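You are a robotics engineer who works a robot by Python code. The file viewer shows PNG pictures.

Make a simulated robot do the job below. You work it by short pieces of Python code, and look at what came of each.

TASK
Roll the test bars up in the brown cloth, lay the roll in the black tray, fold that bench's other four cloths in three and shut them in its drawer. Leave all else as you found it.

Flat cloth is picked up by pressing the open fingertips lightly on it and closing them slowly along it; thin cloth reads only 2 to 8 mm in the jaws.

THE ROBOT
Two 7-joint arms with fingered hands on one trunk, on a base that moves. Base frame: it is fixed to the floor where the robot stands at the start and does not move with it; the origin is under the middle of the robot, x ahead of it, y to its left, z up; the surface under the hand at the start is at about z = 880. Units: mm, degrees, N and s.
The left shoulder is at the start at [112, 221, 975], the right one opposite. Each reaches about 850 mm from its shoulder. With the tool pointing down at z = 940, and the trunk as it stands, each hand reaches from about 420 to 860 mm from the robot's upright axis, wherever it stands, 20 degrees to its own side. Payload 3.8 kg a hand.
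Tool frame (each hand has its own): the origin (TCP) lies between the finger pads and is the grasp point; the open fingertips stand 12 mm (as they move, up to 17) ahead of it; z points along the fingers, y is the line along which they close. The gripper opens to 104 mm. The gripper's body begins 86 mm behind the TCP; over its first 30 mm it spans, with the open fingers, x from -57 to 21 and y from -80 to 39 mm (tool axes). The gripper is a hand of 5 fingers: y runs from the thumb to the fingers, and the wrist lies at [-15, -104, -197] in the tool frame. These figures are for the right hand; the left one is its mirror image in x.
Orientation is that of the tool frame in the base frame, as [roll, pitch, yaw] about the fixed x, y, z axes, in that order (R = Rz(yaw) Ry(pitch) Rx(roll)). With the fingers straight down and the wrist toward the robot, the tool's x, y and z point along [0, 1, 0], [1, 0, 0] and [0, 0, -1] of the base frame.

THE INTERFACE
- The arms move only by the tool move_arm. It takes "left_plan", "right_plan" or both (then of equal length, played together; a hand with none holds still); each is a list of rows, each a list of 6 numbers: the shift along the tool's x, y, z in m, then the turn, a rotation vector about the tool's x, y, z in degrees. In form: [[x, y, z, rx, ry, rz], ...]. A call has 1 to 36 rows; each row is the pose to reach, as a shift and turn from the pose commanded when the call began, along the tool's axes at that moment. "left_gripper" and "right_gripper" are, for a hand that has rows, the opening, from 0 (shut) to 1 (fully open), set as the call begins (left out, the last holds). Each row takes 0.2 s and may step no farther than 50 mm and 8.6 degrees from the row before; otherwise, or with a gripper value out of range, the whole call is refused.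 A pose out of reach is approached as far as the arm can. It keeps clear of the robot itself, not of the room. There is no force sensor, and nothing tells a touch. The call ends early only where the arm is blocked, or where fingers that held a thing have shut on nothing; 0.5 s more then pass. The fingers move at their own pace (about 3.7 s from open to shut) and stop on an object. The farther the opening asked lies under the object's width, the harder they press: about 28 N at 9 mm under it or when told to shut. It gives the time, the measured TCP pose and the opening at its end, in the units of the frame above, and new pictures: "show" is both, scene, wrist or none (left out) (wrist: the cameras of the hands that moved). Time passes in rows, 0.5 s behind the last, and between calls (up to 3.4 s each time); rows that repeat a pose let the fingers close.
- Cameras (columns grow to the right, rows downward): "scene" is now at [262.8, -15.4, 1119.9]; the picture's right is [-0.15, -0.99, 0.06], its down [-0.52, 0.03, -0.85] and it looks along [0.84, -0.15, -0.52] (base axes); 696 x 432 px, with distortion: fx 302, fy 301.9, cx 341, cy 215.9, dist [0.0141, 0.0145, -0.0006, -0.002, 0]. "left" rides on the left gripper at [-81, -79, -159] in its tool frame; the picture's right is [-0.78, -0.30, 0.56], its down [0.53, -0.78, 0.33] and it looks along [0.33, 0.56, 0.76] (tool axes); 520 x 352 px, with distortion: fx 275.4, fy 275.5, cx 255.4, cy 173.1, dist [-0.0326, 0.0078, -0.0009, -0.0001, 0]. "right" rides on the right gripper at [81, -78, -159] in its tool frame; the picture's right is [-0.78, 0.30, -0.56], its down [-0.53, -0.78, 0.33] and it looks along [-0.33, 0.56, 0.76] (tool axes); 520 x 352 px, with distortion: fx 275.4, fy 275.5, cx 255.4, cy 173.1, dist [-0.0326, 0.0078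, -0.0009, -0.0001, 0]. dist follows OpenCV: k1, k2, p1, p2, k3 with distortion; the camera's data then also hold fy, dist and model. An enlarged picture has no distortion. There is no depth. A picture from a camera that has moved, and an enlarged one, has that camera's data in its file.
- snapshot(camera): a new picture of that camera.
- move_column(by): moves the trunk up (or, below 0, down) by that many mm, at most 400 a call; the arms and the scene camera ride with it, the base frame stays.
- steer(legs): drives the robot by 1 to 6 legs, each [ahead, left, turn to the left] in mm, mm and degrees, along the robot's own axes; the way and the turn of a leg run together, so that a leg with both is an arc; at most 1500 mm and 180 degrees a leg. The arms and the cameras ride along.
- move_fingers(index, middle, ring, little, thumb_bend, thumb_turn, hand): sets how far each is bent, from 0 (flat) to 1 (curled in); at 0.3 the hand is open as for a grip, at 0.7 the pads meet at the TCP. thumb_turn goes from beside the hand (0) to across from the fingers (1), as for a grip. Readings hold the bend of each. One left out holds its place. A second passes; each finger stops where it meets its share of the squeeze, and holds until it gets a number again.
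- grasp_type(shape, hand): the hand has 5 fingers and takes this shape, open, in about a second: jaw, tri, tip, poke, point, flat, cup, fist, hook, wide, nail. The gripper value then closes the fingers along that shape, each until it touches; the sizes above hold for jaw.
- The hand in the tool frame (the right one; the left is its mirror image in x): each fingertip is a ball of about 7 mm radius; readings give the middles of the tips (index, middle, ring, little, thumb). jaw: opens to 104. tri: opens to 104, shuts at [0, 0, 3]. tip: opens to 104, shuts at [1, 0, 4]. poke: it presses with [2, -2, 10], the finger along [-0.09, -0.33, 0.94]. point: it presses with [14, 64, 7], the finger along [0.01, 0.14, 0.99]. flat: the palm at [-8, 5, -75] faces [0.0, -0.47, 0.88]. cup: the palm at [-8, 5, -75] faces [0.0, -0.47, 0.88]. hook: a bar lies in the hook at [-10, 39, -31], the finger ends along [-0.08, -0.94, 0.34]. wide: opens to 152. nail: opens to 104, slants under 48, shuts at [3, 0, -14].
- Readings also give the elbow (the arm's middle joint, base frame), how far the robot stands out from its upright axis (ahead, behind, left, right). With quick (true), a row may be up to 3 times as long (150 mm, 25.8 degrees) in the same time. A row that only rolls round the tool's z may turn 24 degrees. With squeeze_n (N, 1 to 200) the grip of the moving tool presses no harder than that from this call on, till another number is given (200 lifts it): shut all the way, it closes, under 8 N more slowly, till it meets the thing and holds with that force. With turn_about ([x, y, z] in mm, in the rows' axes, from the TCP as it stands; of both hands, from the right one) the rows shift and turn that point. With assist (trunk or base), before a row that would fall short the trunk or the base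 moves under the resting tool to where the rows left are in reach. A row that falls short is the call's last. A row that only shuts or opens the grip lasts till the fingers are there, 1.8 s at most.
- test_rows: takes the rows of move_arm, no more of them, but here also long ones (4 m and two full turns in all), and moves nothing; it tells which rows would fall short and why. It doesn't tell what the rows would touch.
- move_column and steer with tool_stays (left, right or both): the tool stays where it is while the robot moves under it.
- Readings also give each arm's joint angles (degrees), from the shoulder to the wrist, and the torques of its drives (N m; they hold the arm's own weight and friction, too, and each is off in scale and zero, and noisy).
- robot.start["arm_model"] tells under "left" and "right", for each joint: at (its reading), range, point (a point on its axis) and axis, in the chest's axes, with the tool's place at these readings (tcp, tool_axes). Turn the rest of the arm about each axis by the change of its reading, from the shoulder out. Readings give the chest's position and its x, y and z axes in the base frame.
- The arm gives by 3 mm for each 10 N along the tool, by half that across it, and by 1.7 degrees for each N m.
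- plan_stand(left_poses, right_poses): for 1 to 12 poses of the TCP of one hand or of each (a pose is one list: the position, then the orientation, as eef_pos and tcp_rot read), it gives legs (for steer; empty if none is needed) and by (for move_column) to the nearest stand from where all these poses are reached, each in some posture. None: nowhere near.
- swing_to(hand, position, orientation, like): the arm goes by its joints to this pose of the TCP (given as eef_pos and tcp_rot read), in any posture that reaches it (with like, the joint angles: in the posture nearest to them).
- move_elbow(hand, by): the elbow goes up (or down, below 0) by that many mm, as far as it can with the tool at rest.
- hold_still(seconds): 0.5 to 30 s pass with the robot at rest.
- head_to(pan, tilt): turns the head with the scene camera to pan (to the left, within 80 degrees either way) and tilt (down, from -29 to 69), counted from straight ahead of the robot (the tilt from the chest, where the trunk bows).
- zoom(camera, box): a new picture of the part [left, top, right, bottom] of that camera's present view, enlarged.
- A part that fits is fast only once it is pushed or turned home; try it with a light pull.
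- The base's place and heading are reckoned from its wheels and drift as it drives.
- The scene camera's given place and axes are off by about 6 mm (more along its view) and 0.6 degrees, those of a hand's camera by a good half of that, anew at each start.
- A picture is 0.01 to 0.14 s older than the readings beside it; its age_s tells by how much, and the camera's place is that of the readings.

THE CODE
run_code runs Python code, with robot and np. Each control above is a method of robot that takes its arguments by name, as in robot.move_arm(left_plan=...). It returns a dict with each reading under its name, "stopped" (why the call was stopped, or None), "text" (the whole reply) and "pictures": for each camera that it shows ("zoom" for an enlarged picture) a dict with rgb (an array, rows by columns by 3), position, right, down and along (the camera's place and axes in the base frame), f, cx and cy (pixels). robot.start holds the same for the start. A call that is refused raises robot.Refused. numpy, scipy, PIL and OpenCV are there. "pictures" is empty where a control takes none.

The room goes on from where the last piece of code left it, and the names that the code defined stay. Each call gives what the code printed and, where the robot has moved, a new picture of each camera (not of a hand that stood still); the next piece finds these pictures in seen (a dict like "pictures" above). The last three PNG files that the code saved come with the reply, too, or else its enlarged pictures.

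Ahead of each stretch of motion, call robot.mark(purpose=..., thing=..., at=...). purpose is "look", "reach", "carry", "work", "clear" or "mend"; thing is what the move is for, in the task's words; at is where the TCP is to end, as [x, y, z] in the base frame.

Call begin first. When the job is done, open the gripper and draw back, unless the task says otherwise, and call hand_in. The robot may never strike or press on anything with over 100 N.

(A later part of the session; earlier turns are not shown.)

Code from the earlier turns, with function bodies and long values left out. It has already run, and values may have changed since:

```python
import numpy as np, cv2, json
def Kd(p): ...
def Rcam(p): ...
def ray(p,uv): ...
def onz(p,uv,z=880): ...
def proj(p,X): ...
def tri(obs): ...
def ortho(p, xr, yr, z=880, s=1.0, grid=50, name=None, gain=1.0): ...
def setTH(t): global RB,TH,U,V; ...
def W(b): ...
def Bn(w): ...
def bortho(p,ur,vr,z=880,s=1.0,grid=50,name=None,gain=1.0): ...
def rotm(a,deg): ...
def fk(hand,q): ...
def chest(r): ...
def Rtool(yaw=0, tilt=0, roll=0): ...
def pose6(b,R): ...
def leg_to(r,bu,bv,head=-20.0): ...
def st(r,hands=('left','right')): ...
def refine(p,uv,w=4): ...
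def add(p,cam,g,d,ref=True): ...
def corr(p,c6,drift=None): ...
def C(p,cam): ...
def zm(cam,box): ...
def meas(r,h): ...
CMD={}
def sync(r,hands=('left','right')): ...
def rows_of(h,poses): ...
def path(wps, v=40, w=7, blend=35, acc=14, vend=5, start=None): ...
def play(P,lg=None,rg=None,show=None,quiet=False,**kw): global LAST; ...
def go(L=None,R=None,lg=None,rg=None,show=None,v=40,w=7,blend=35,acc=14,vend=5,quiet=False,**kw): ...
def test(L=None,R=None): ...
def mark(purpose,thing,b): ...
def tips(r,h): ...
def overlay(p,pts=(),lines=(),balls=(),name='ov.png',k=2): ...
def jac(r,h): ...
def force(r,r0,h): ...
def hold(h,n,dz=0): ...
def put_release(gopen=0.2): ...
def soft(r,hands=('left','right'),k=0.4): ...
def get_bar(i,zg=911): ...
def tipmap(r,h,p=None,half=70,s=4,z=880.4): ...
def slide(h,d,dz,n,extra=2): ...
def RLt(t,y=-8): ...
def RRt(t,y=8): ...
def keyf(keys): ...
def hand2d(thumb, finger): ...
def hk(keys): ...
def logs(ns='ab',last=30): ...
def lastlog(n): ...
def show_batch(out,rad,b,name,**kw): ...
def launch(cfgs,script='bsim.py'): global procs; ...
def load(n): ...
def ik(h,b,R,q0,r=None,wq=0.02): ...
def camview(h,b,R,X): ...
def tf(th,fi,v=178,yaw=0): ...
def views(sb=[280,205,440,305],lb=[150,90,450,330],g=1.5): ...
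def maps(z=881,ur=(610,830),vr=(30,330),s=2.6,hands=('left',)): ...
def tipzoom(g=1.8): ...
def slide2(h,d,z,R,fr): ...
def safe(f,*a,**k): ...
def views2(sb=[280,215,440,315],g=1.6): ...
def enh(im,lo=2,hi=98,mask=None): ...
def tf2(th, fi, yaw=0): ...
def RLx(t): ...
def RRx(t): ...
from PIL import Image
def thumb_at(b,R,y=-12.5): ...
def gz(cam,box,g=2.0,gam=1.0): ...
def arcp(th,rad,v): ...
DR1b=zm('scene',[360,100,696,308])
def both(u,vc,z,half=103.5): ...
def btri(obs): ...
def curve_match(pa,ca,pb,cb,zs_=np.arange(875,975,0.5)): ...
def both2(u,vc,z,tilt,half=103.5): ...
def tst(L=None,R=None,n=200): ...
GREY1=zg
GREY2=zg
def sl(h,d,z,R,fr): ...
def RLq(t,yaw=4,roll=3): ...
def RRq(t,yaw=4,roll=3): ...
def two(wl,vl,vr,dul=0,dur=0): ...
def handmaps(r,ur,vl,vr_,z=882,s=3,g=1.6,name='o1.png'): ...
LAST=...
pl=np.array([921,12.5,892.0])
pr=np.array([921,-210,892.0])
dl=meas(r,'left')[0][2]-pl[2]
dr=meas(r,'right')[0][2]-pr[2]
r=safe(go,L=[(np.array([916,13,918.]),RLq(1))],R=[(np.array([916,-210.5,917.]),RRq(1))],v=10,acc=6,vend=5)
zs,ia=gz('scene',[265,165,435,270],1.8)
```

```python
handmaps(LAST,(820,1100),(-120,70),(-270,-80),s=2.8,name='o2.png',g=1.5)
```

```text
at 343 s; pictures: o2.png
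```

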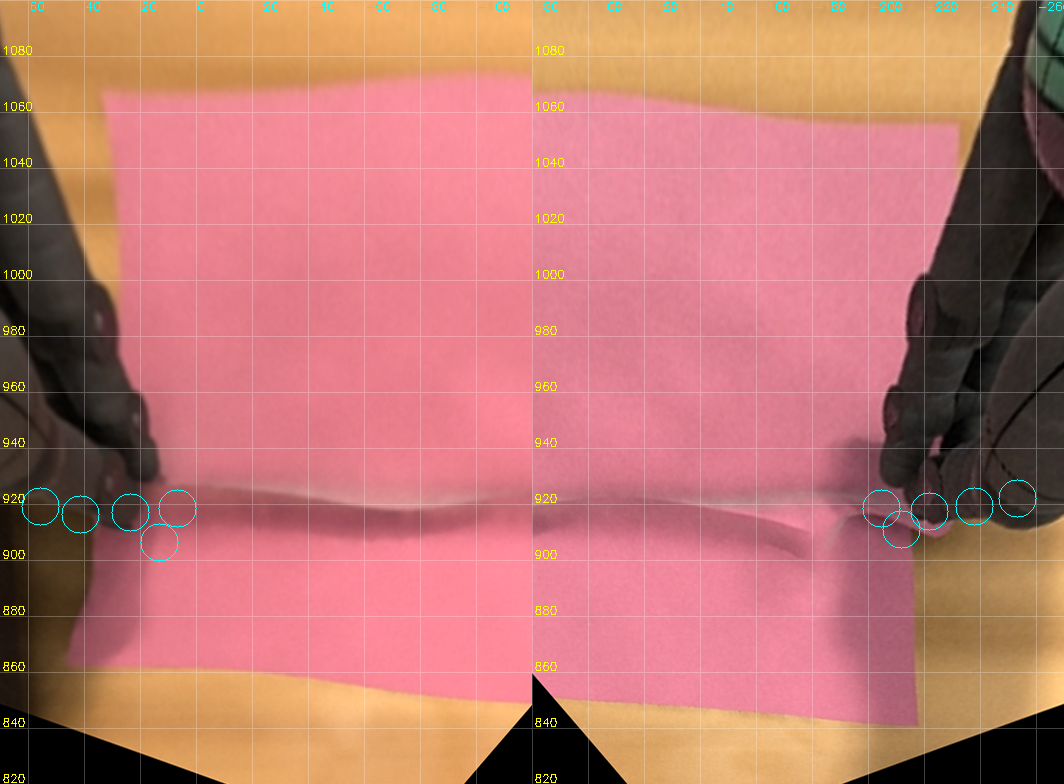

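```python
Rr=RRq(1,yaw=6,roll=3)
mark('mend','pink cloth',[913,-200,893])
pr=np.array([914,-200,892.6])
r=safe(play,{'right':[(np.array([915,-206,917.]),Rr),(np.array([914,-201,916.]),Rr),(np.array([914,-200,914.]),Rr),(pr+[0,0,15],Rr),(pr+[0,0,6],Rr),(pr,Rr)]},rg=0.32)
print(r['right_opening'],tips(r,'right').round(1).tolist())
Image.fromarray(tipmap(r,'right',half=80,s=3)).save('o3.png')
r=safe(play,{'right':[(pr+[0,0,0],Rr)]*6},rg=0,squeeze_n=10)
print(r['right_opening'],np.array(r['right_fingertips']).round(0).tolist())
tipzoom(1.8)
```

```text
right t 344.6 at [ 912.5 -200.4  894.6] err [-1.5 -0.4  2. ] rot err [ 0.3 -0.1 -0. ] open 35.6 q [81, 16, -106, 50, 68, -36, 47]
35.6 [[934.9, -191.9, 892.6], [938.1, -208.3, 890.3], [938.6, -225.7, 893.9], [942.2, -240.6, 904.9], [887.7, -203.1, 890.9]]
right t 346.3 at [ 912.6 -199.9  895.8] err [-1.4  0.1  3.2] rot err [ 0.2 -0.2 -0. ] open 0.0 q [81, 16, -106, 50, 68, -36, 47]
0.0 [[6.0, 6.0, 6.0], [-11.0, 6.0, 5.0], [-28.0, 1.0, 1.0], [-42.0, 1.0, -13.0], [-0.0, -10.0, 4.0]]
at 346 s; pictures: scene, right, o3.png, o1.png
```

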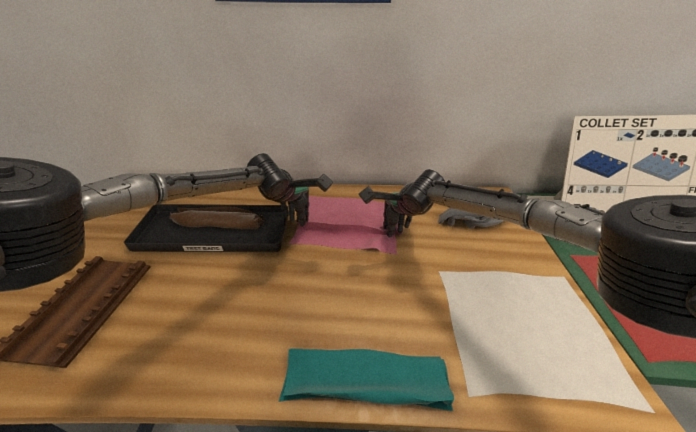

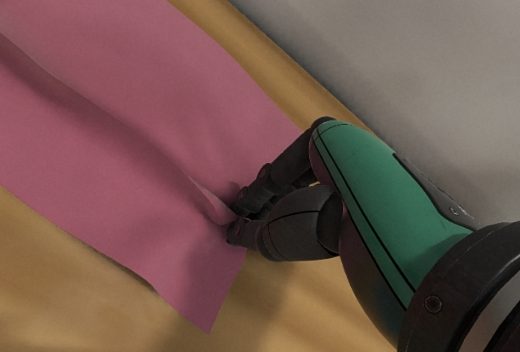

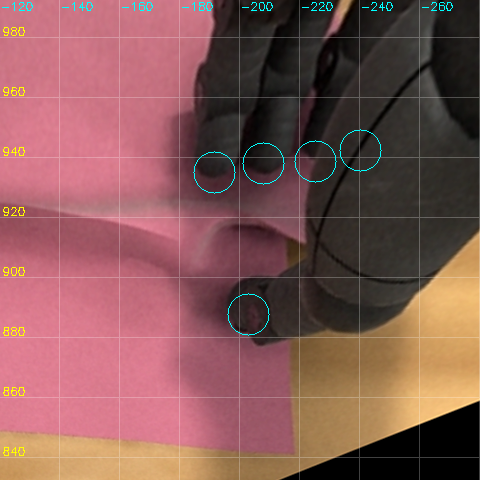

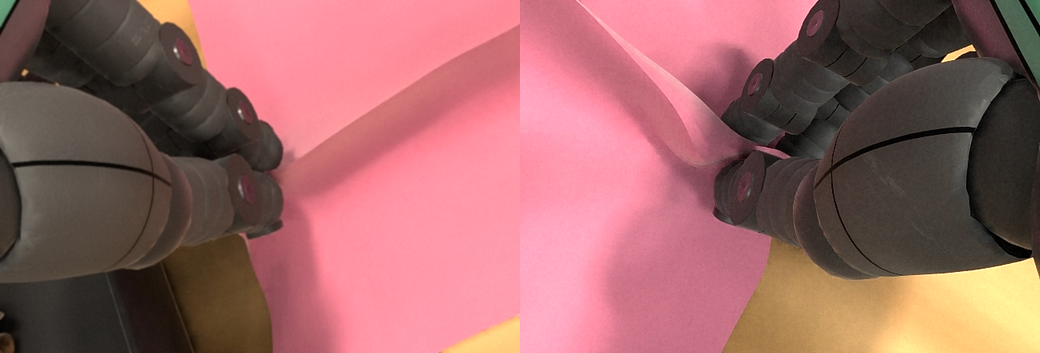

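```python
mark('work','pink cloth',[741,-204,903])
r=safe(go,L=[(np.array([908,13,930.]),RLq(1)),(np.array([860,11,950.]),RLq(1))],R=[(np.array([908,-202,925.]),Rr),(np.array([860,-206,950.]),Rr)],v=16,acc=7,vend=8,blend=18)
for h in('left','right'): print(h,r[h+'_opening'],np.array(r[h+'_fingertips']).round(0).tolist())
tipzoom(1.8)
zs,ia=gz('scene',[255,165,445,283],1.8); Image.fromarray(ia).save('o2.png')
```

```text
left t 348.9 at [858.   10.1 951.5] err [-2.  -0.9  1.5] rot err [0.2 0.1 0.1] open 0.0 q [92, 33, -112, 80, 60, -43, 63]
right t 348.9 at [ 859.4 -206.7  951.7] err [-0.6 -0.7  1.7] rot err [ 0.2 -0.1 -0. ] open 0.0 q [89, 30, -108, 78, 59, -44, 62]
left 0.0 [[-7.0, 5.0, 5.0], [11.0, 2.0, 6.0], [28.0, -0.0, 0.0], [42.0, 2.0, -12.0], [-0.0, -7.0, 6.0]]
right 0.0 [[6.0, 5.0, 4.0], [-11.0, 4.0, 5.0], [-28.0, -0.0, 0.0], [-43.0, 2.0, -13.0], [-0.0, -8.0, 5.0]]
at 349 s; pictures: scene, right, left, o1.png, o2.png
```

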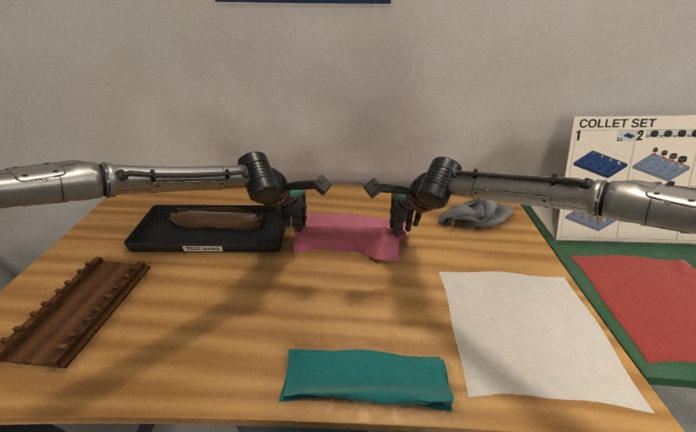

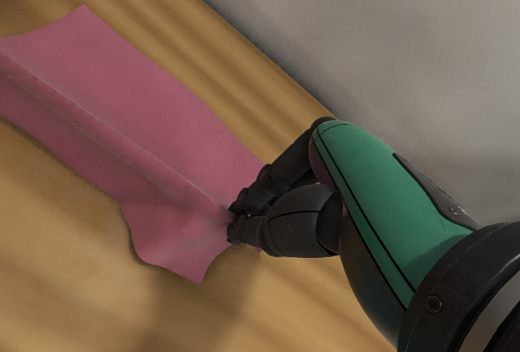

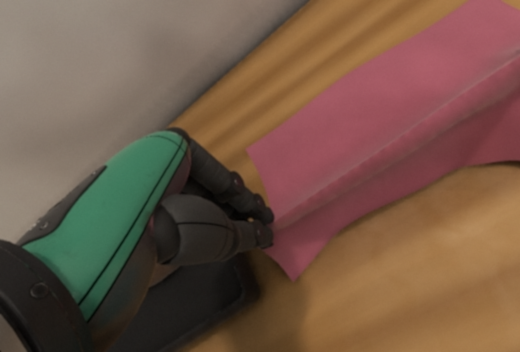

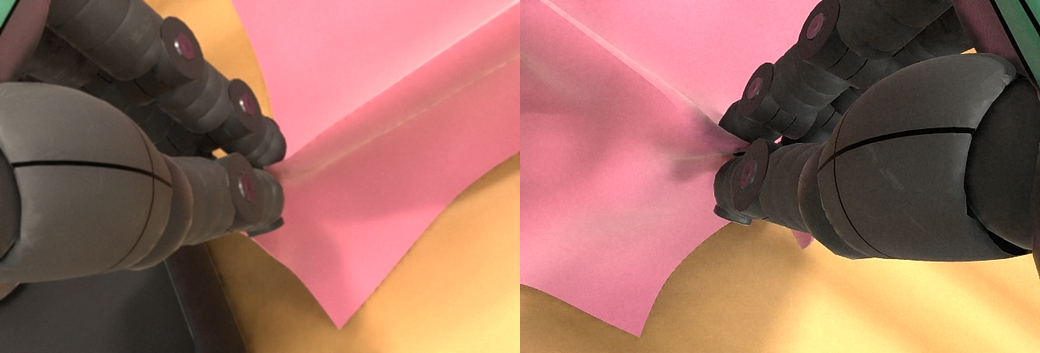

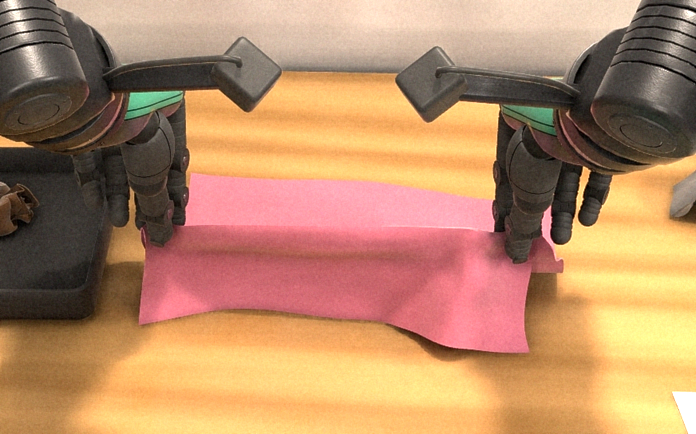

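```python
r=safe(go,L=[(np.array([840,9,974.]),RLq(1)),(np.array([645,-6,974.]),RLq(1))],R=[(np.array([840,-208,974.]),Rr),(np.array([645,-223,974.]),Rr)],v=24,acc=8,vend=5,blend=18)
for h in('left','right'): print(h,r[h+'_opening'],np.array(r[h+'_fingertips']).round(0).tolist())
handmaps(r,(600,820),(-140,50),(-280,-90),s=2.8,name='o1.png',g=1.5)
zs,ia=gz('scene',[235,240,485,395],1.8); Image.fromarray(ia).save('o2.png')
```

```text
left t 351.6 at [643.3  -6.6 975.7] err [-1.7 -0.6  1.7] rot err [ 0.3 -0.1  0.2] open 0.0 q [96, 54, -115, 132, 37, -66, 92]
right t 351.6 at [ 643.6 -223.8  975.7] err [-1.4 -0.8  1.7] rot err [ 0.2 -0.3 -0. ] open 0.0 q [94, 56, -112, 132, 37, -64, 88]
left 0.0 [[-7.0, 5.0, 5.0], [11.0, 2.0, 6.0], [28.0, -0.0, 0.0], [42.0, 2.0, -12.0], [-0.0, -7.0, 6.0]]
right 0.0 [[6.0, 5.0, 4.0], [-11.0, 4.0, 5.0], [-28.0, -0.0, 0.0], [-43.0, 2.0, -13.0], [-0.0, -8.0, 5.0]]
at 352 s; pictures: scene, right, left, o1.png, o2.png
```

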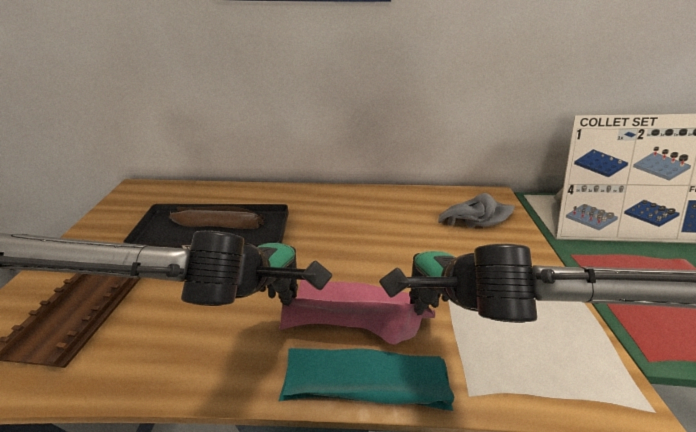

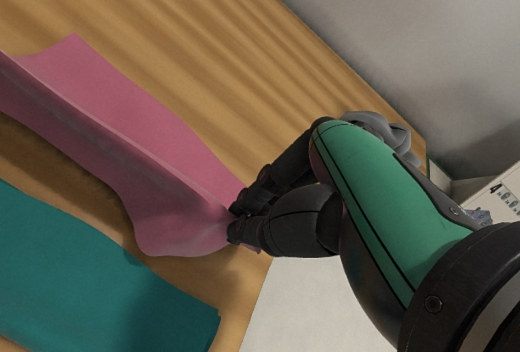

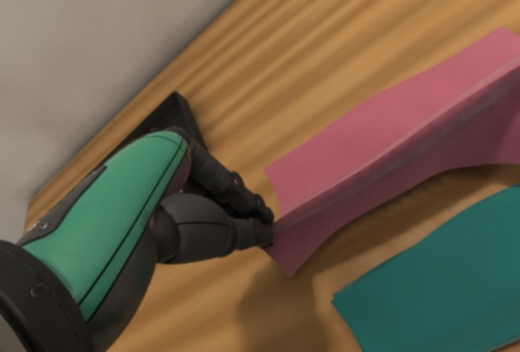

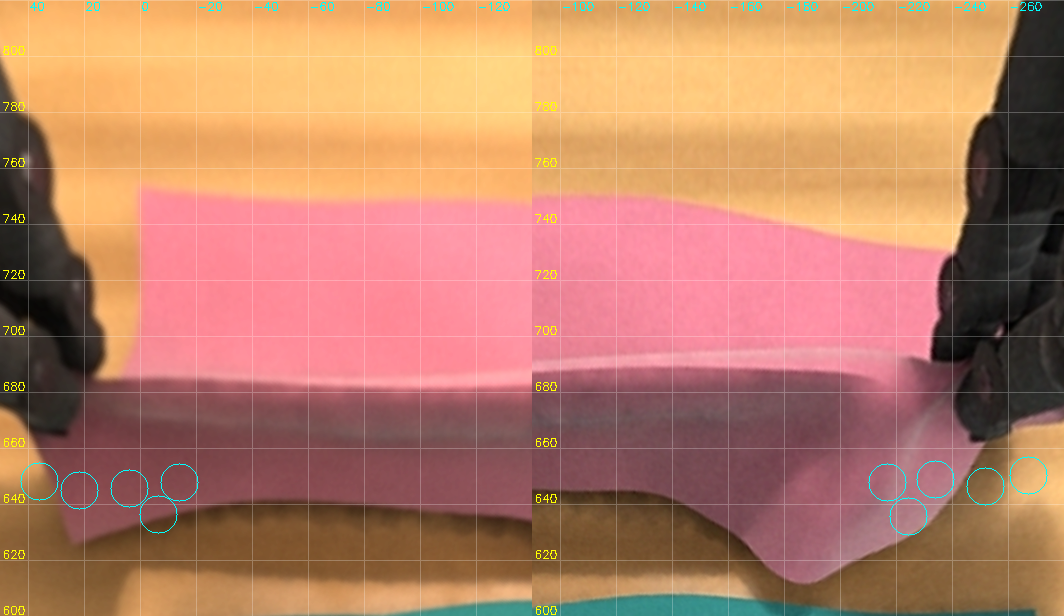

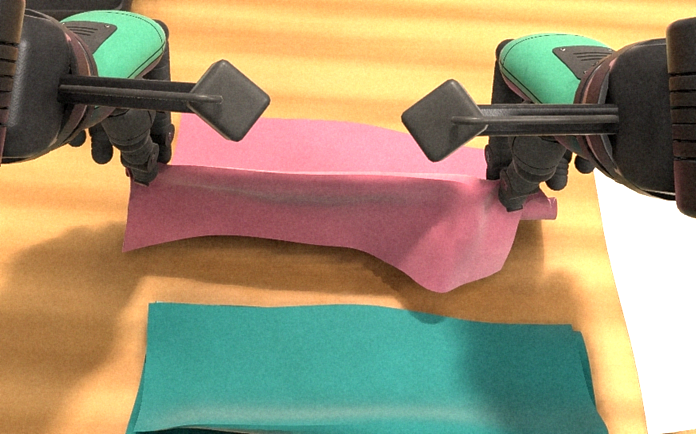

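```python
L_=[(np.array([682,-7,962.]),RLq(-4)),(np.array([716,-7,932.]),RLq(-12)),(np.array([740,-7,908.]),RLq(-18))]
R_=[(np.array([674,-224,960.]),RRq(-4,6)),(np.array([702,-224,932.]),RRq(-12,6)),(np.array([724,-224,908.]),RRq(-18,6))]
P=path({'left':L_,'right':R_},v=16,w=4,acc=7,vend=4,blend=20)
if tst(P['left'],P['right']):
    r=safe(play,P)
    handmaps(r,(600,820),(-140,50),(-280,-90),s=2.8,name='o1.png',g=1.5)
    zs,ia=gz('scene',[235,240,485,395],1.8); Image.fromarray(ia).save('o2.png')
```

```text
['every row is in reach']
left t 357.0 at [738.3  -7.8 909.5] err [-1.7 -0.8  1.5] rot err [-0.  -0.2  0.2] open 0.0 q [92, 36, -113, 92, 72, -54, 61]
right t 357.0 at [ 722.9 -224.3  909. ] err [-1.1 -0.3  1. ] rot err [ 0.3 -0.3  0.1] open 0.0 q [90, 39, -111, 96, 69, -55, 61]
at 357 s; pictures: scene, right, left, o1.png, o2.png
```

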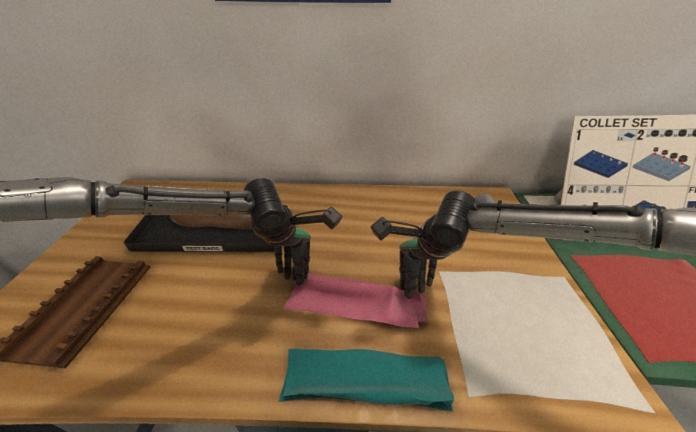

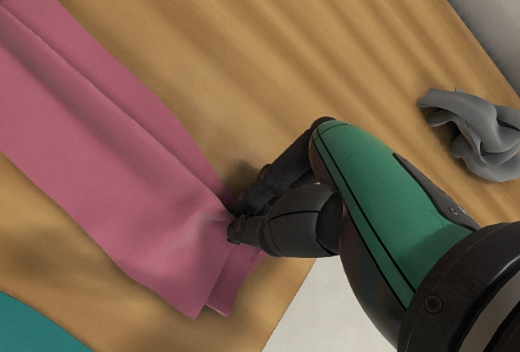

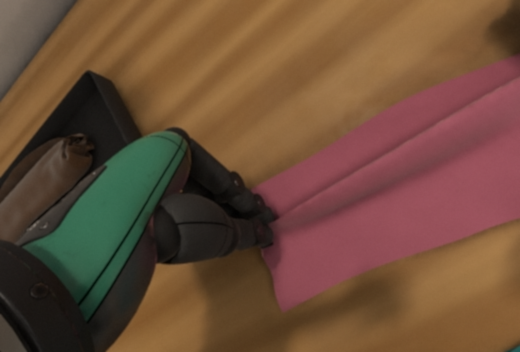

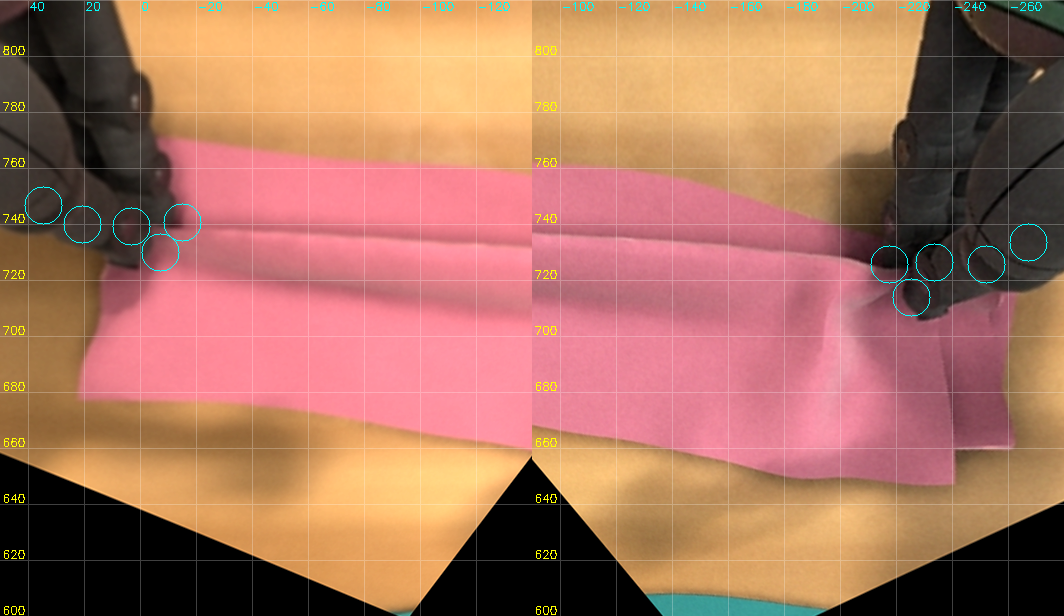

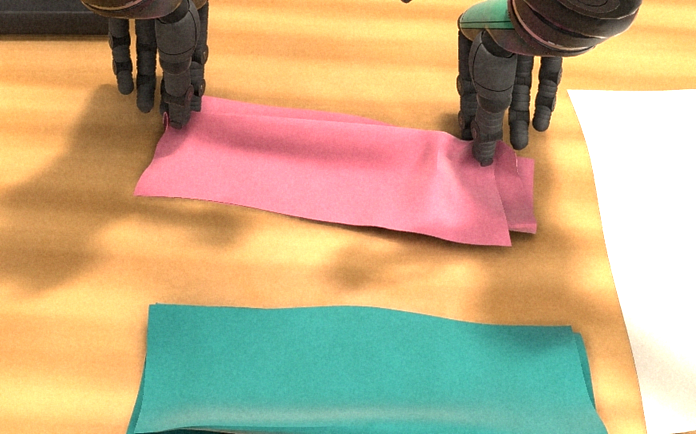

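```python
L_=[(np.array([740,-8,932.]),RLq(-18)),(np.array([762,-9,926.]),RLq(-18)),(np.array([763,-9,909.]),RLq(-18))]
R_=[(np.array([723,-225,930.]),RRq(-18,6)),(np.array([737,-226,924.]),RRq(-18,6)),(np.array([737,-226,909.]),RRq(-18,6))]
r=safe(go,L=L_,R=R_,v=12,acc=7,vend=4,blend=8)
handmaps(r,(620,840),(-140,50),(-280,-90),s=2.8,name='o1.png',g=1.5)
zs,ia=gz('scene',[235,240,485,395],1.8); Image.fromarray(ia).save('o2.png')
```

```text
left t 358.6 at [761.2 -10.4 910.4] err [-1.8 -1.4  1.4] rot err [-0.   0.   0.1] open 0.0 q [90, 33, -111, 86, 75, -54, 57]
right t 358.6 at [ 736.2 -227.1  910. ] err [-0.8 -1.1  1. ] rot err [ 0.3 -0.4  0.1] open 0.0 q [89, 38, -109, 93, 71, -55, 58]
at 359 s; pictures: scene, right, left, o1.png, o2.png
```

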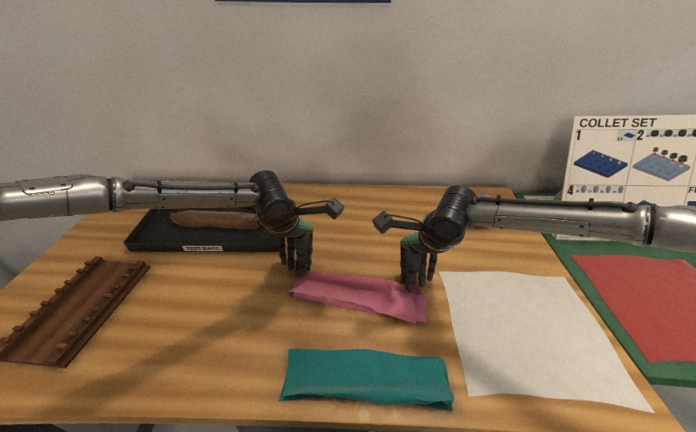

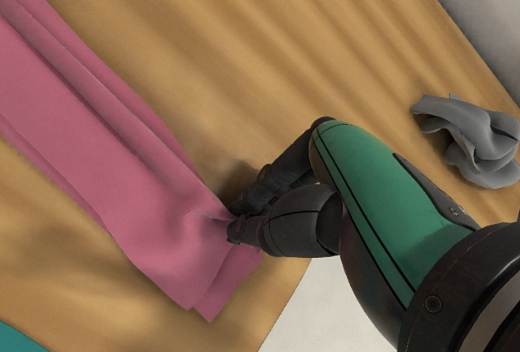

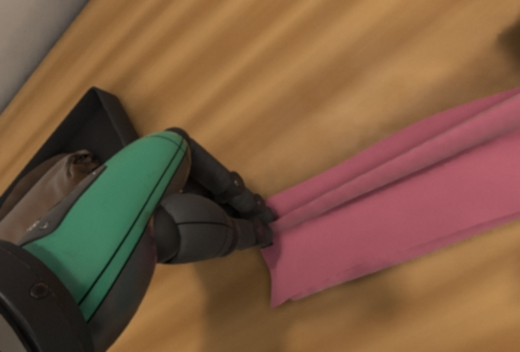

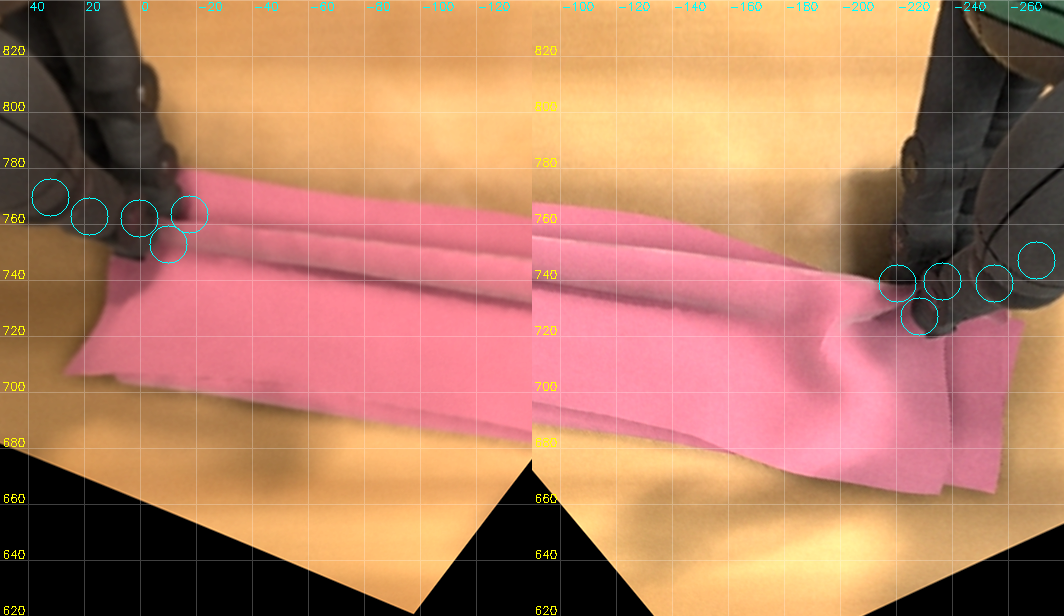

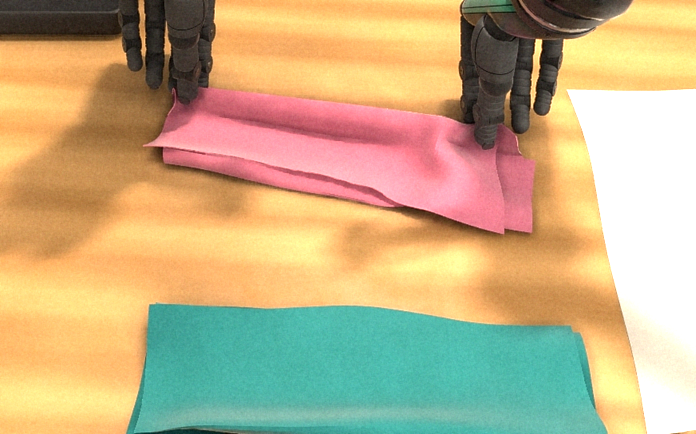

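```python
mark('clear','pink cloth',[735,-240,960])
r=safe(play,{'left':sl('left',4,910,RLq(-18),[0.5,1.0]),'right':sl('right',4,910,RRq(-18,6),[0.5,1.0])},lg=0.4,rg=0.41,quiet=True)
r=safe(go,L=[(CMD['left'][0]+[0,0,28],RLq(-15)),(np.array([730,-30,965.]),RLq(1))],R=[(CMD['right'][0]+[0,0,28],RRq(-15,6)),(np.array([730,-262,965.]),RRq(1))],v=26,w=6,acc=13,vend=10,blend=12)
zs,ia=gz('scene',[235,240,485,410],1.8); Image.fromarray(ia).save('o2.png')
print('leg foot',Bn(onz(DR1b,(300,322),0)),Bn(onz(DR1b,(318,322),0)))
print(LAST['stands out'])
```

```text
left t 361.0 at [728.4 -31.  966.1] err [-1.6 -1.   1.1] rot err [ 0.   0.  -0.1] open 40.3 q [96, 42, -114, 113, 44, -57, 86]
right t 361.0 at [ 728.9 -262.9  966.3] err [-1.1 -0.9  1.3] rot err [ 0.2  0.1 -0.1] open 41.5 q [94, 54, -111, 115, 44, -54, 78]
leg foot [ 538.53908609 -546.04896957    0.        ] [ 539.25491005 -584.21903256    0.        ]
[550.0, 330.0, 470.0, 510.0]
at 361 s; pictures: scene, right, left, o2.png
```

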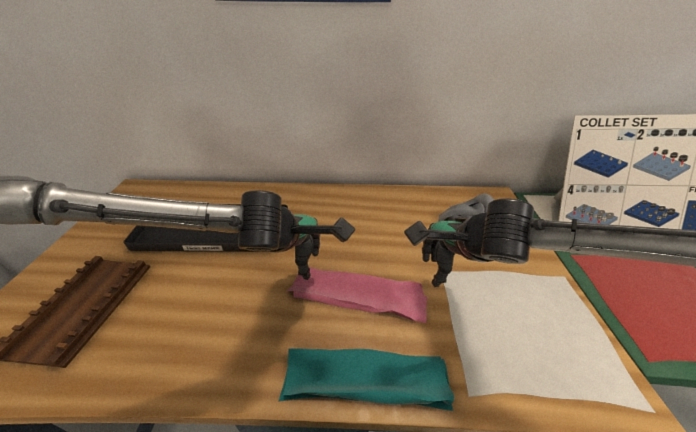

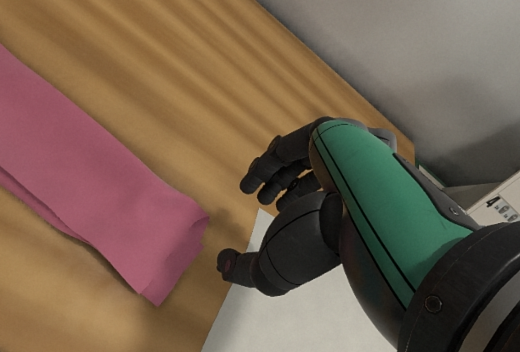

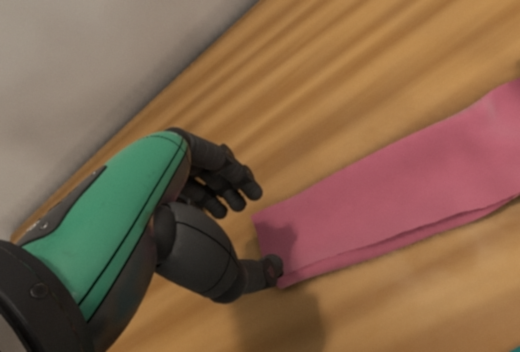

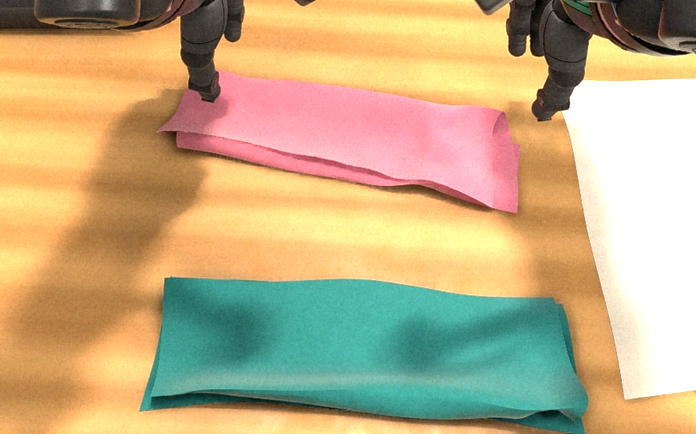

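```python
for nm,g in(('g1.png',GREY1),('g2.png',GREY2)):
    im=np.clip(g['rgb'].astype(float)*2.0,0,255).astype(np.uint8)
    Image.fromarray(im[70:360,20:620]).resize((1200,580),Image.LANCZOS).save(nm)
zr,ir=gz('right',[310,95,420,170],2.0); Image.fromarray(ir).save('g3.png')
```

```text
at 361 s; pictures: g1.png, g2.png, g3.png
```

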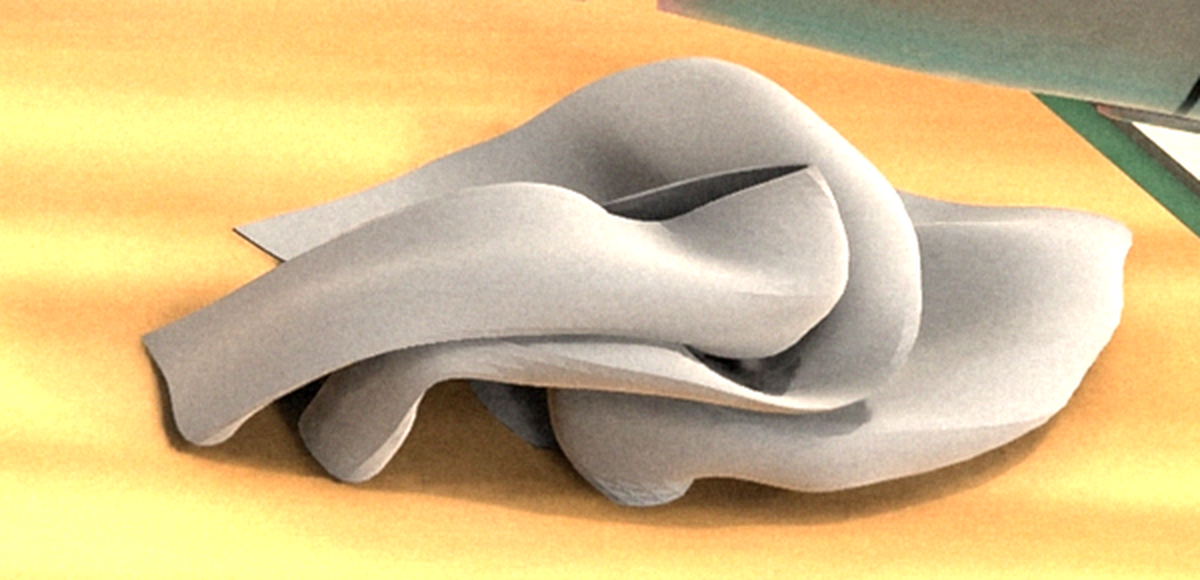

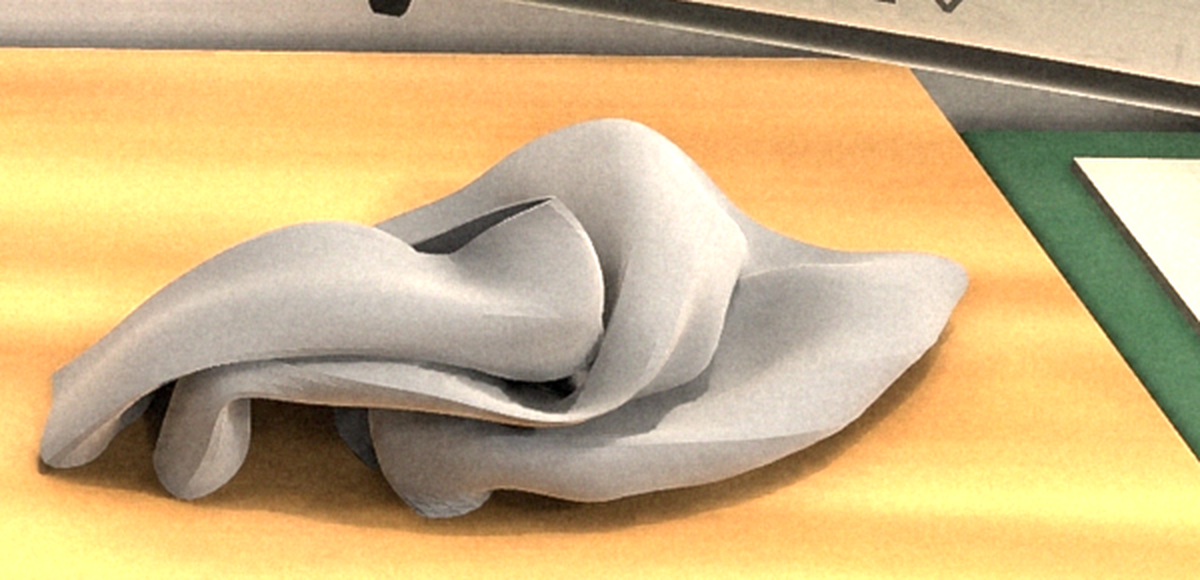

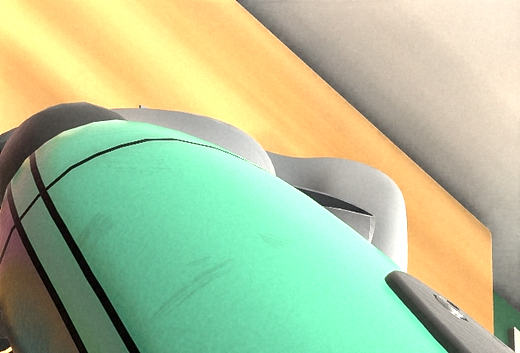

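```python
mark('reach','white cloth',[712,-551,893])
r=robot.steer(legs=[leg_to(LAST,178,-300)]); LAST=r; print(r['stopped']); st(r); sync(r)
p=C(r['pictures']['scene'],'scene')
Image.fromarray(bortho(p,(480,1140),(-620,100),z=881,s=1.5,grid=50,gain=1.1)).save('o1.png')
```

```text
None
t 363.0 stop None base [ 177.3 -302.9] -19.7 chest z 1272.5
left [ 670.3 -213.9  966.1] y [ 1.   -0.06  0.02] z [ 0.01 -0.05 -1.  ] open 40.3 q [96.5, 42.2, -113.7, 112.6, 44.4, -57.4, 86.3] elb [ 432.   96. 1278.]
right [ 672.2 -445.9  966.4] y [1.   0.07 0.01] z [ 0.01  0.05 -1.  ] open 41.5 q [94.1, 54.0, -111.3, 115.2, 44.4, -54.0, 77.5] elb [ 397. -743. 1267.]
at 363 s; pictures: scene, right, left, o1.png
```

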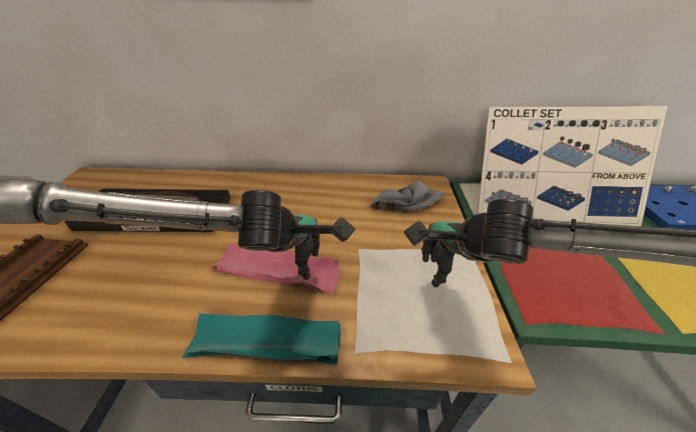

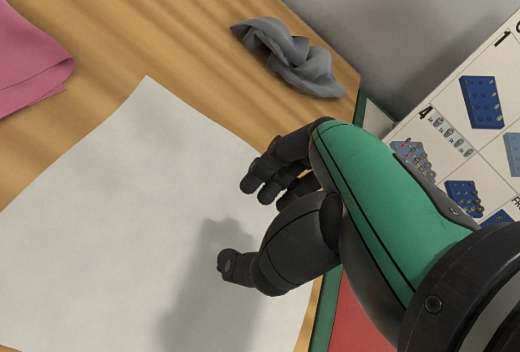

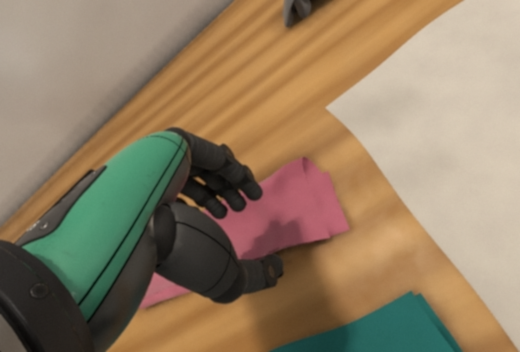

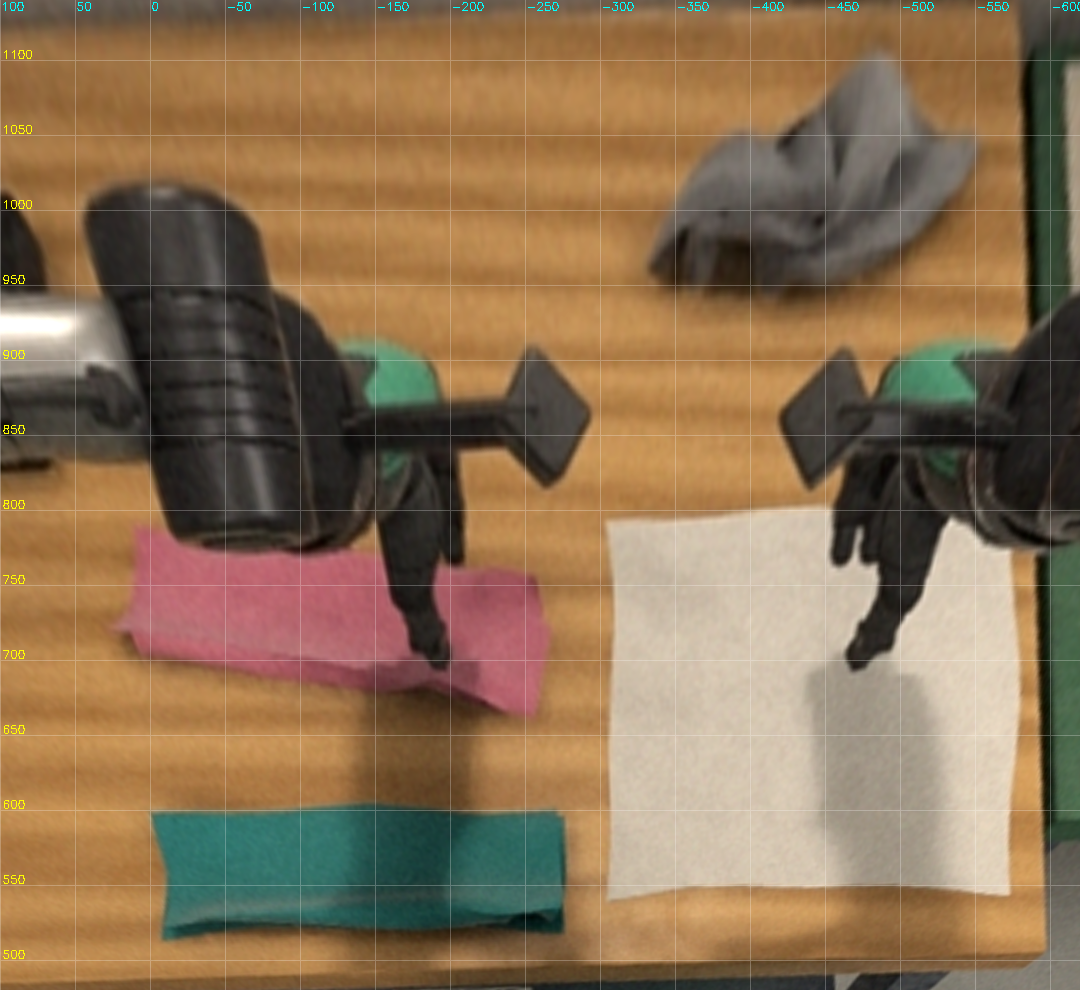

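```python
pl=np.array([711,-329,893.0]); pr=np.array([711,-556,892.5])
r=safe(go,L=[(pl+[-4,8,38],RLq(1)),(pl,RLq(1))],R=[(pr+[-4,8,38],RRq(1)),(pr,RRq(1))],lg=0.43,rg=0.42,v=30,acc=11,vend=3,blend=22)
for h in('left','right'): print(h,r[h+'_opening'],tips(r,h).round(1).tolist())
ims=[]
for h in('left','right'):
    c=meas(r,h)[0]; im=bortho(C(robot.snapshot(camera=h)['pictures'][h],h),(c[0]-80,c[0]+100),(c[1]-80,c[1]+80),z=881,s=3,grid=20,gain=1.1)
    for t in tips(r,h): cv2.circle(im,(int((c[1]+80-t[1])*3),int((c[0]+100-t[0])*3)),21,(0,255,255),1)
    ims.append(im)
Image.fromarray(np.hstack([i[:538,:478] for i in ims])).save('o1.png')
```

```text
left t 365.0 at [ 710.7 -331.   895.2] err [-0.3 -2.   2.2] rot err [-0.1 -0.1  0.1] open 43.7 q [85, 16, -112, 86, 42, -55, 90]
right t 365.0 at [ 710.5 -557.1  894.5] err [-0.5 -1.1  2. ] rot err [0.2 0.2 0.3] open 42.8 q [87, 60, -114, 99, 46, -35, 64]
left 43.7 [[740.1, -339.4, 892.3], [739.6, -322.5, 890.4], [742.3, -306.3, 894.5], [743.4, -289.8, 905.8], [680.5, -329.2, 891.5]]
right 42.8 [[737.6, -549.5, 890.2], [738.7, -565.7, 891.5], [741.8, -582.8, 893.7], [743.7, -598.3, 905.0], [680.9, -558.4, 890.9]]
at 365 s; pictures: scene, right, left, o1.png
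```

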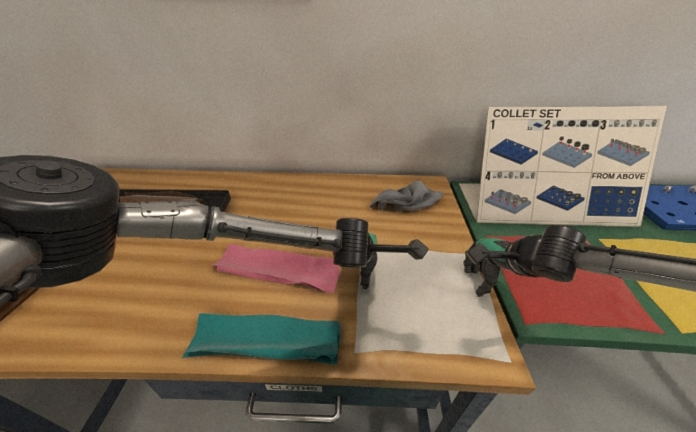

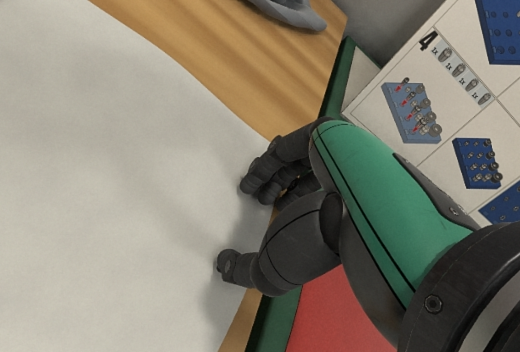

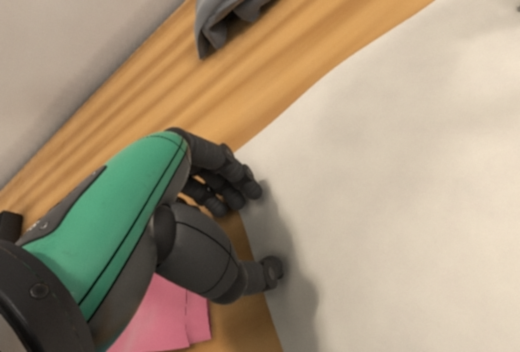

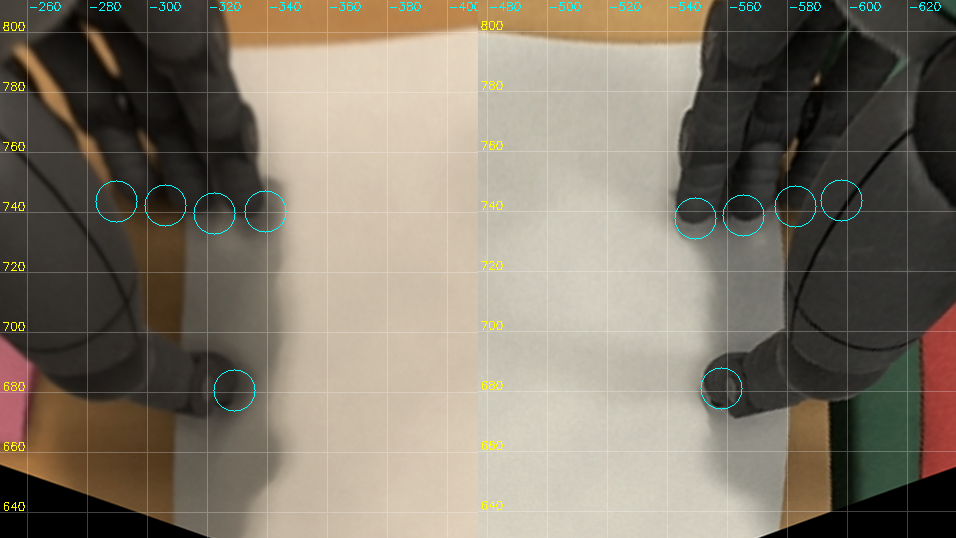

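```python
mark('work','white cloth',[559,-557,904])
fr=[0.28,0.42,0.56,0.7,0.85,1.0,1.0]
r=safe(play,{'left':sl('left',-20,892.8,RLq(1),fr),'right':sl('right',-20,892.2,RRq(1),fr)},lg=0,rg=0,squeeze_n=10)
for h in('left','right'): print(h,r[h+'_opening'],np.array(r[h+'_fingertips']).round(0).tolist())
tipzoom(1.2)
zs,ia=gz('scene',[335,230,535,375],1.2); Image.fromarray(ia).save('o2.png')
```

```text
left t 366.9 at [ 691.  -331.8  895.9] err [ 0.  -2.8  3.1] rot err [-0.1 -0.3  0.1] open 0.0 q [85, 18, -112, 91, 40, -58, 94]
right t 366.9 at [ 691.1 -557.1  894.6] err [ 0.1 -1.1  2.4] rot err [0.2 0.  0.3] open 0.0 q [88, 63, -116, 104, 42, -36, 67]
left 0.0 [[-6.0, 4.0, 4.0], [11.0, 6.0, 5.0], [28.0, 3.0, 1.0], [44.0, 4.0, -12.0], [1.0, -12.0, 4.0]]
right 0.0 [[6.0, 3.0, 4.0], [-11.0, 6.0, 4.0], [-28.0, -0.0, -0.0], [-43.0, 3.0, -12.0], [0.0, -11.0, 4.0]]
at 367 s; pictures: scene, right, left, o1.png, o2.png
```

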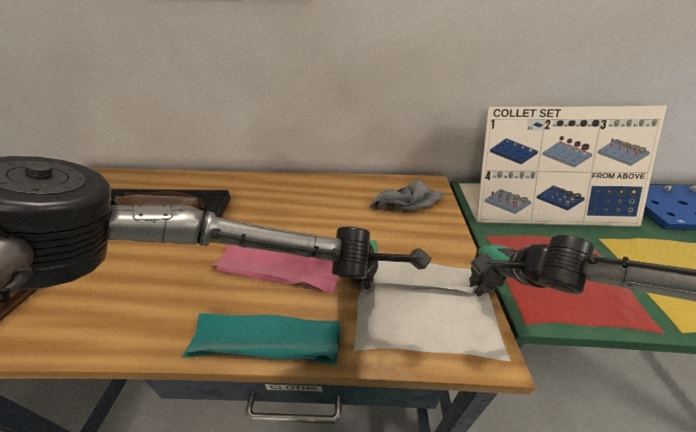

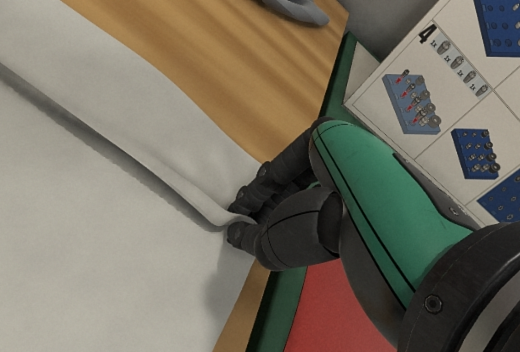

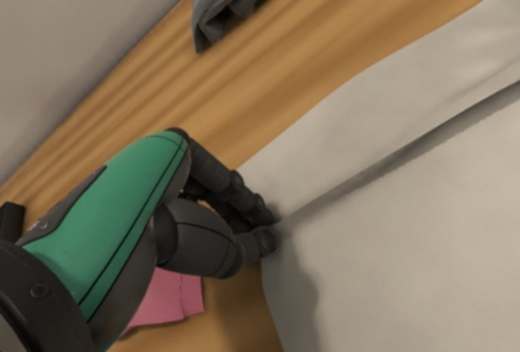

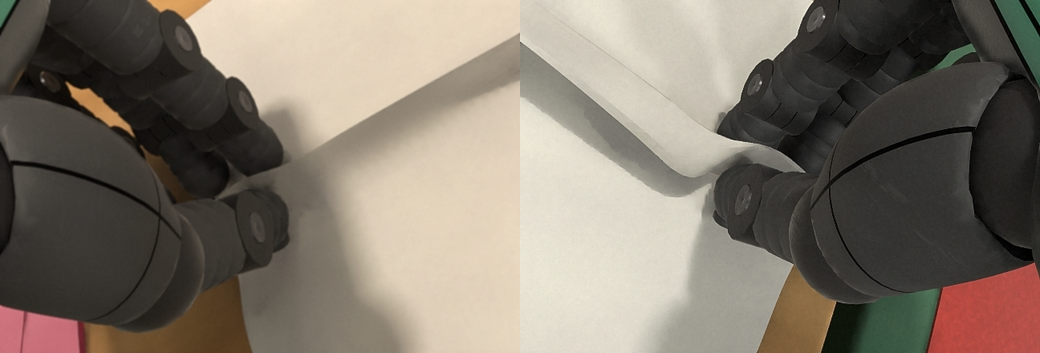

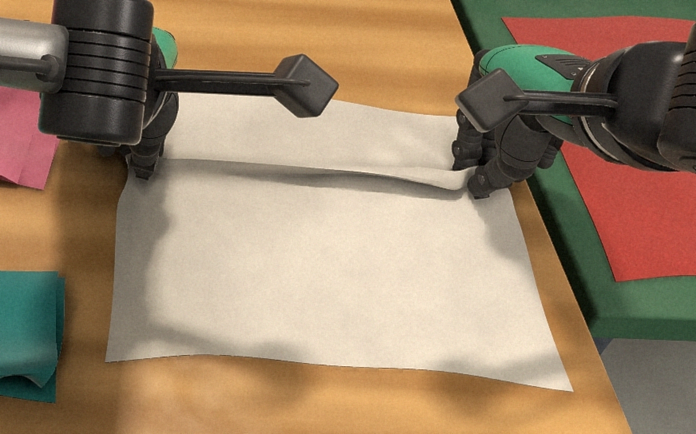

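```python
wl=[(686,918,1),(660,950,5),(625,962,10),(585,950,15),(561,926,19),(558,905,20)]
L_,R_=two(wl,-327.5,-557.5,dul=-4)
L_[0]=(np.array([686,-328.5,918.]),RLq(1))
P=path({'left':L_,'right':R_},v=19,w=4,acc=7,vend=4,blend=18); print(len(P['left']))
if tst(P['left'],P['right']):
    r=safe(play,P)
    handmaps(r,(500,680),(-480,-290),(-600,-410),g=1.1)
    zs,ia=gz('scene',[335,275,535,400],1.2); Image.fromarray(ia).save('o2.png')
```

```text
13
    ['every row is in reach']
left t 370.5 at [ 553.4 -330.   905.4] err [-0.6 -2.5  0.4] rot err [-0.1  0.  -0.2] open 0.0 q [82, 18, -123, 121, 7, -89, 123]
right t 370.5 at [ 557.8 -559.4  904.4] err [-0.2 -1.9 -0.6] rot err [-0.   0.1  0.2] open 0.0 q [74, 87, -121, 134, -23, -45, 108]
at 370 s; pictures: scene, right, left, o1.png, o2.png
```

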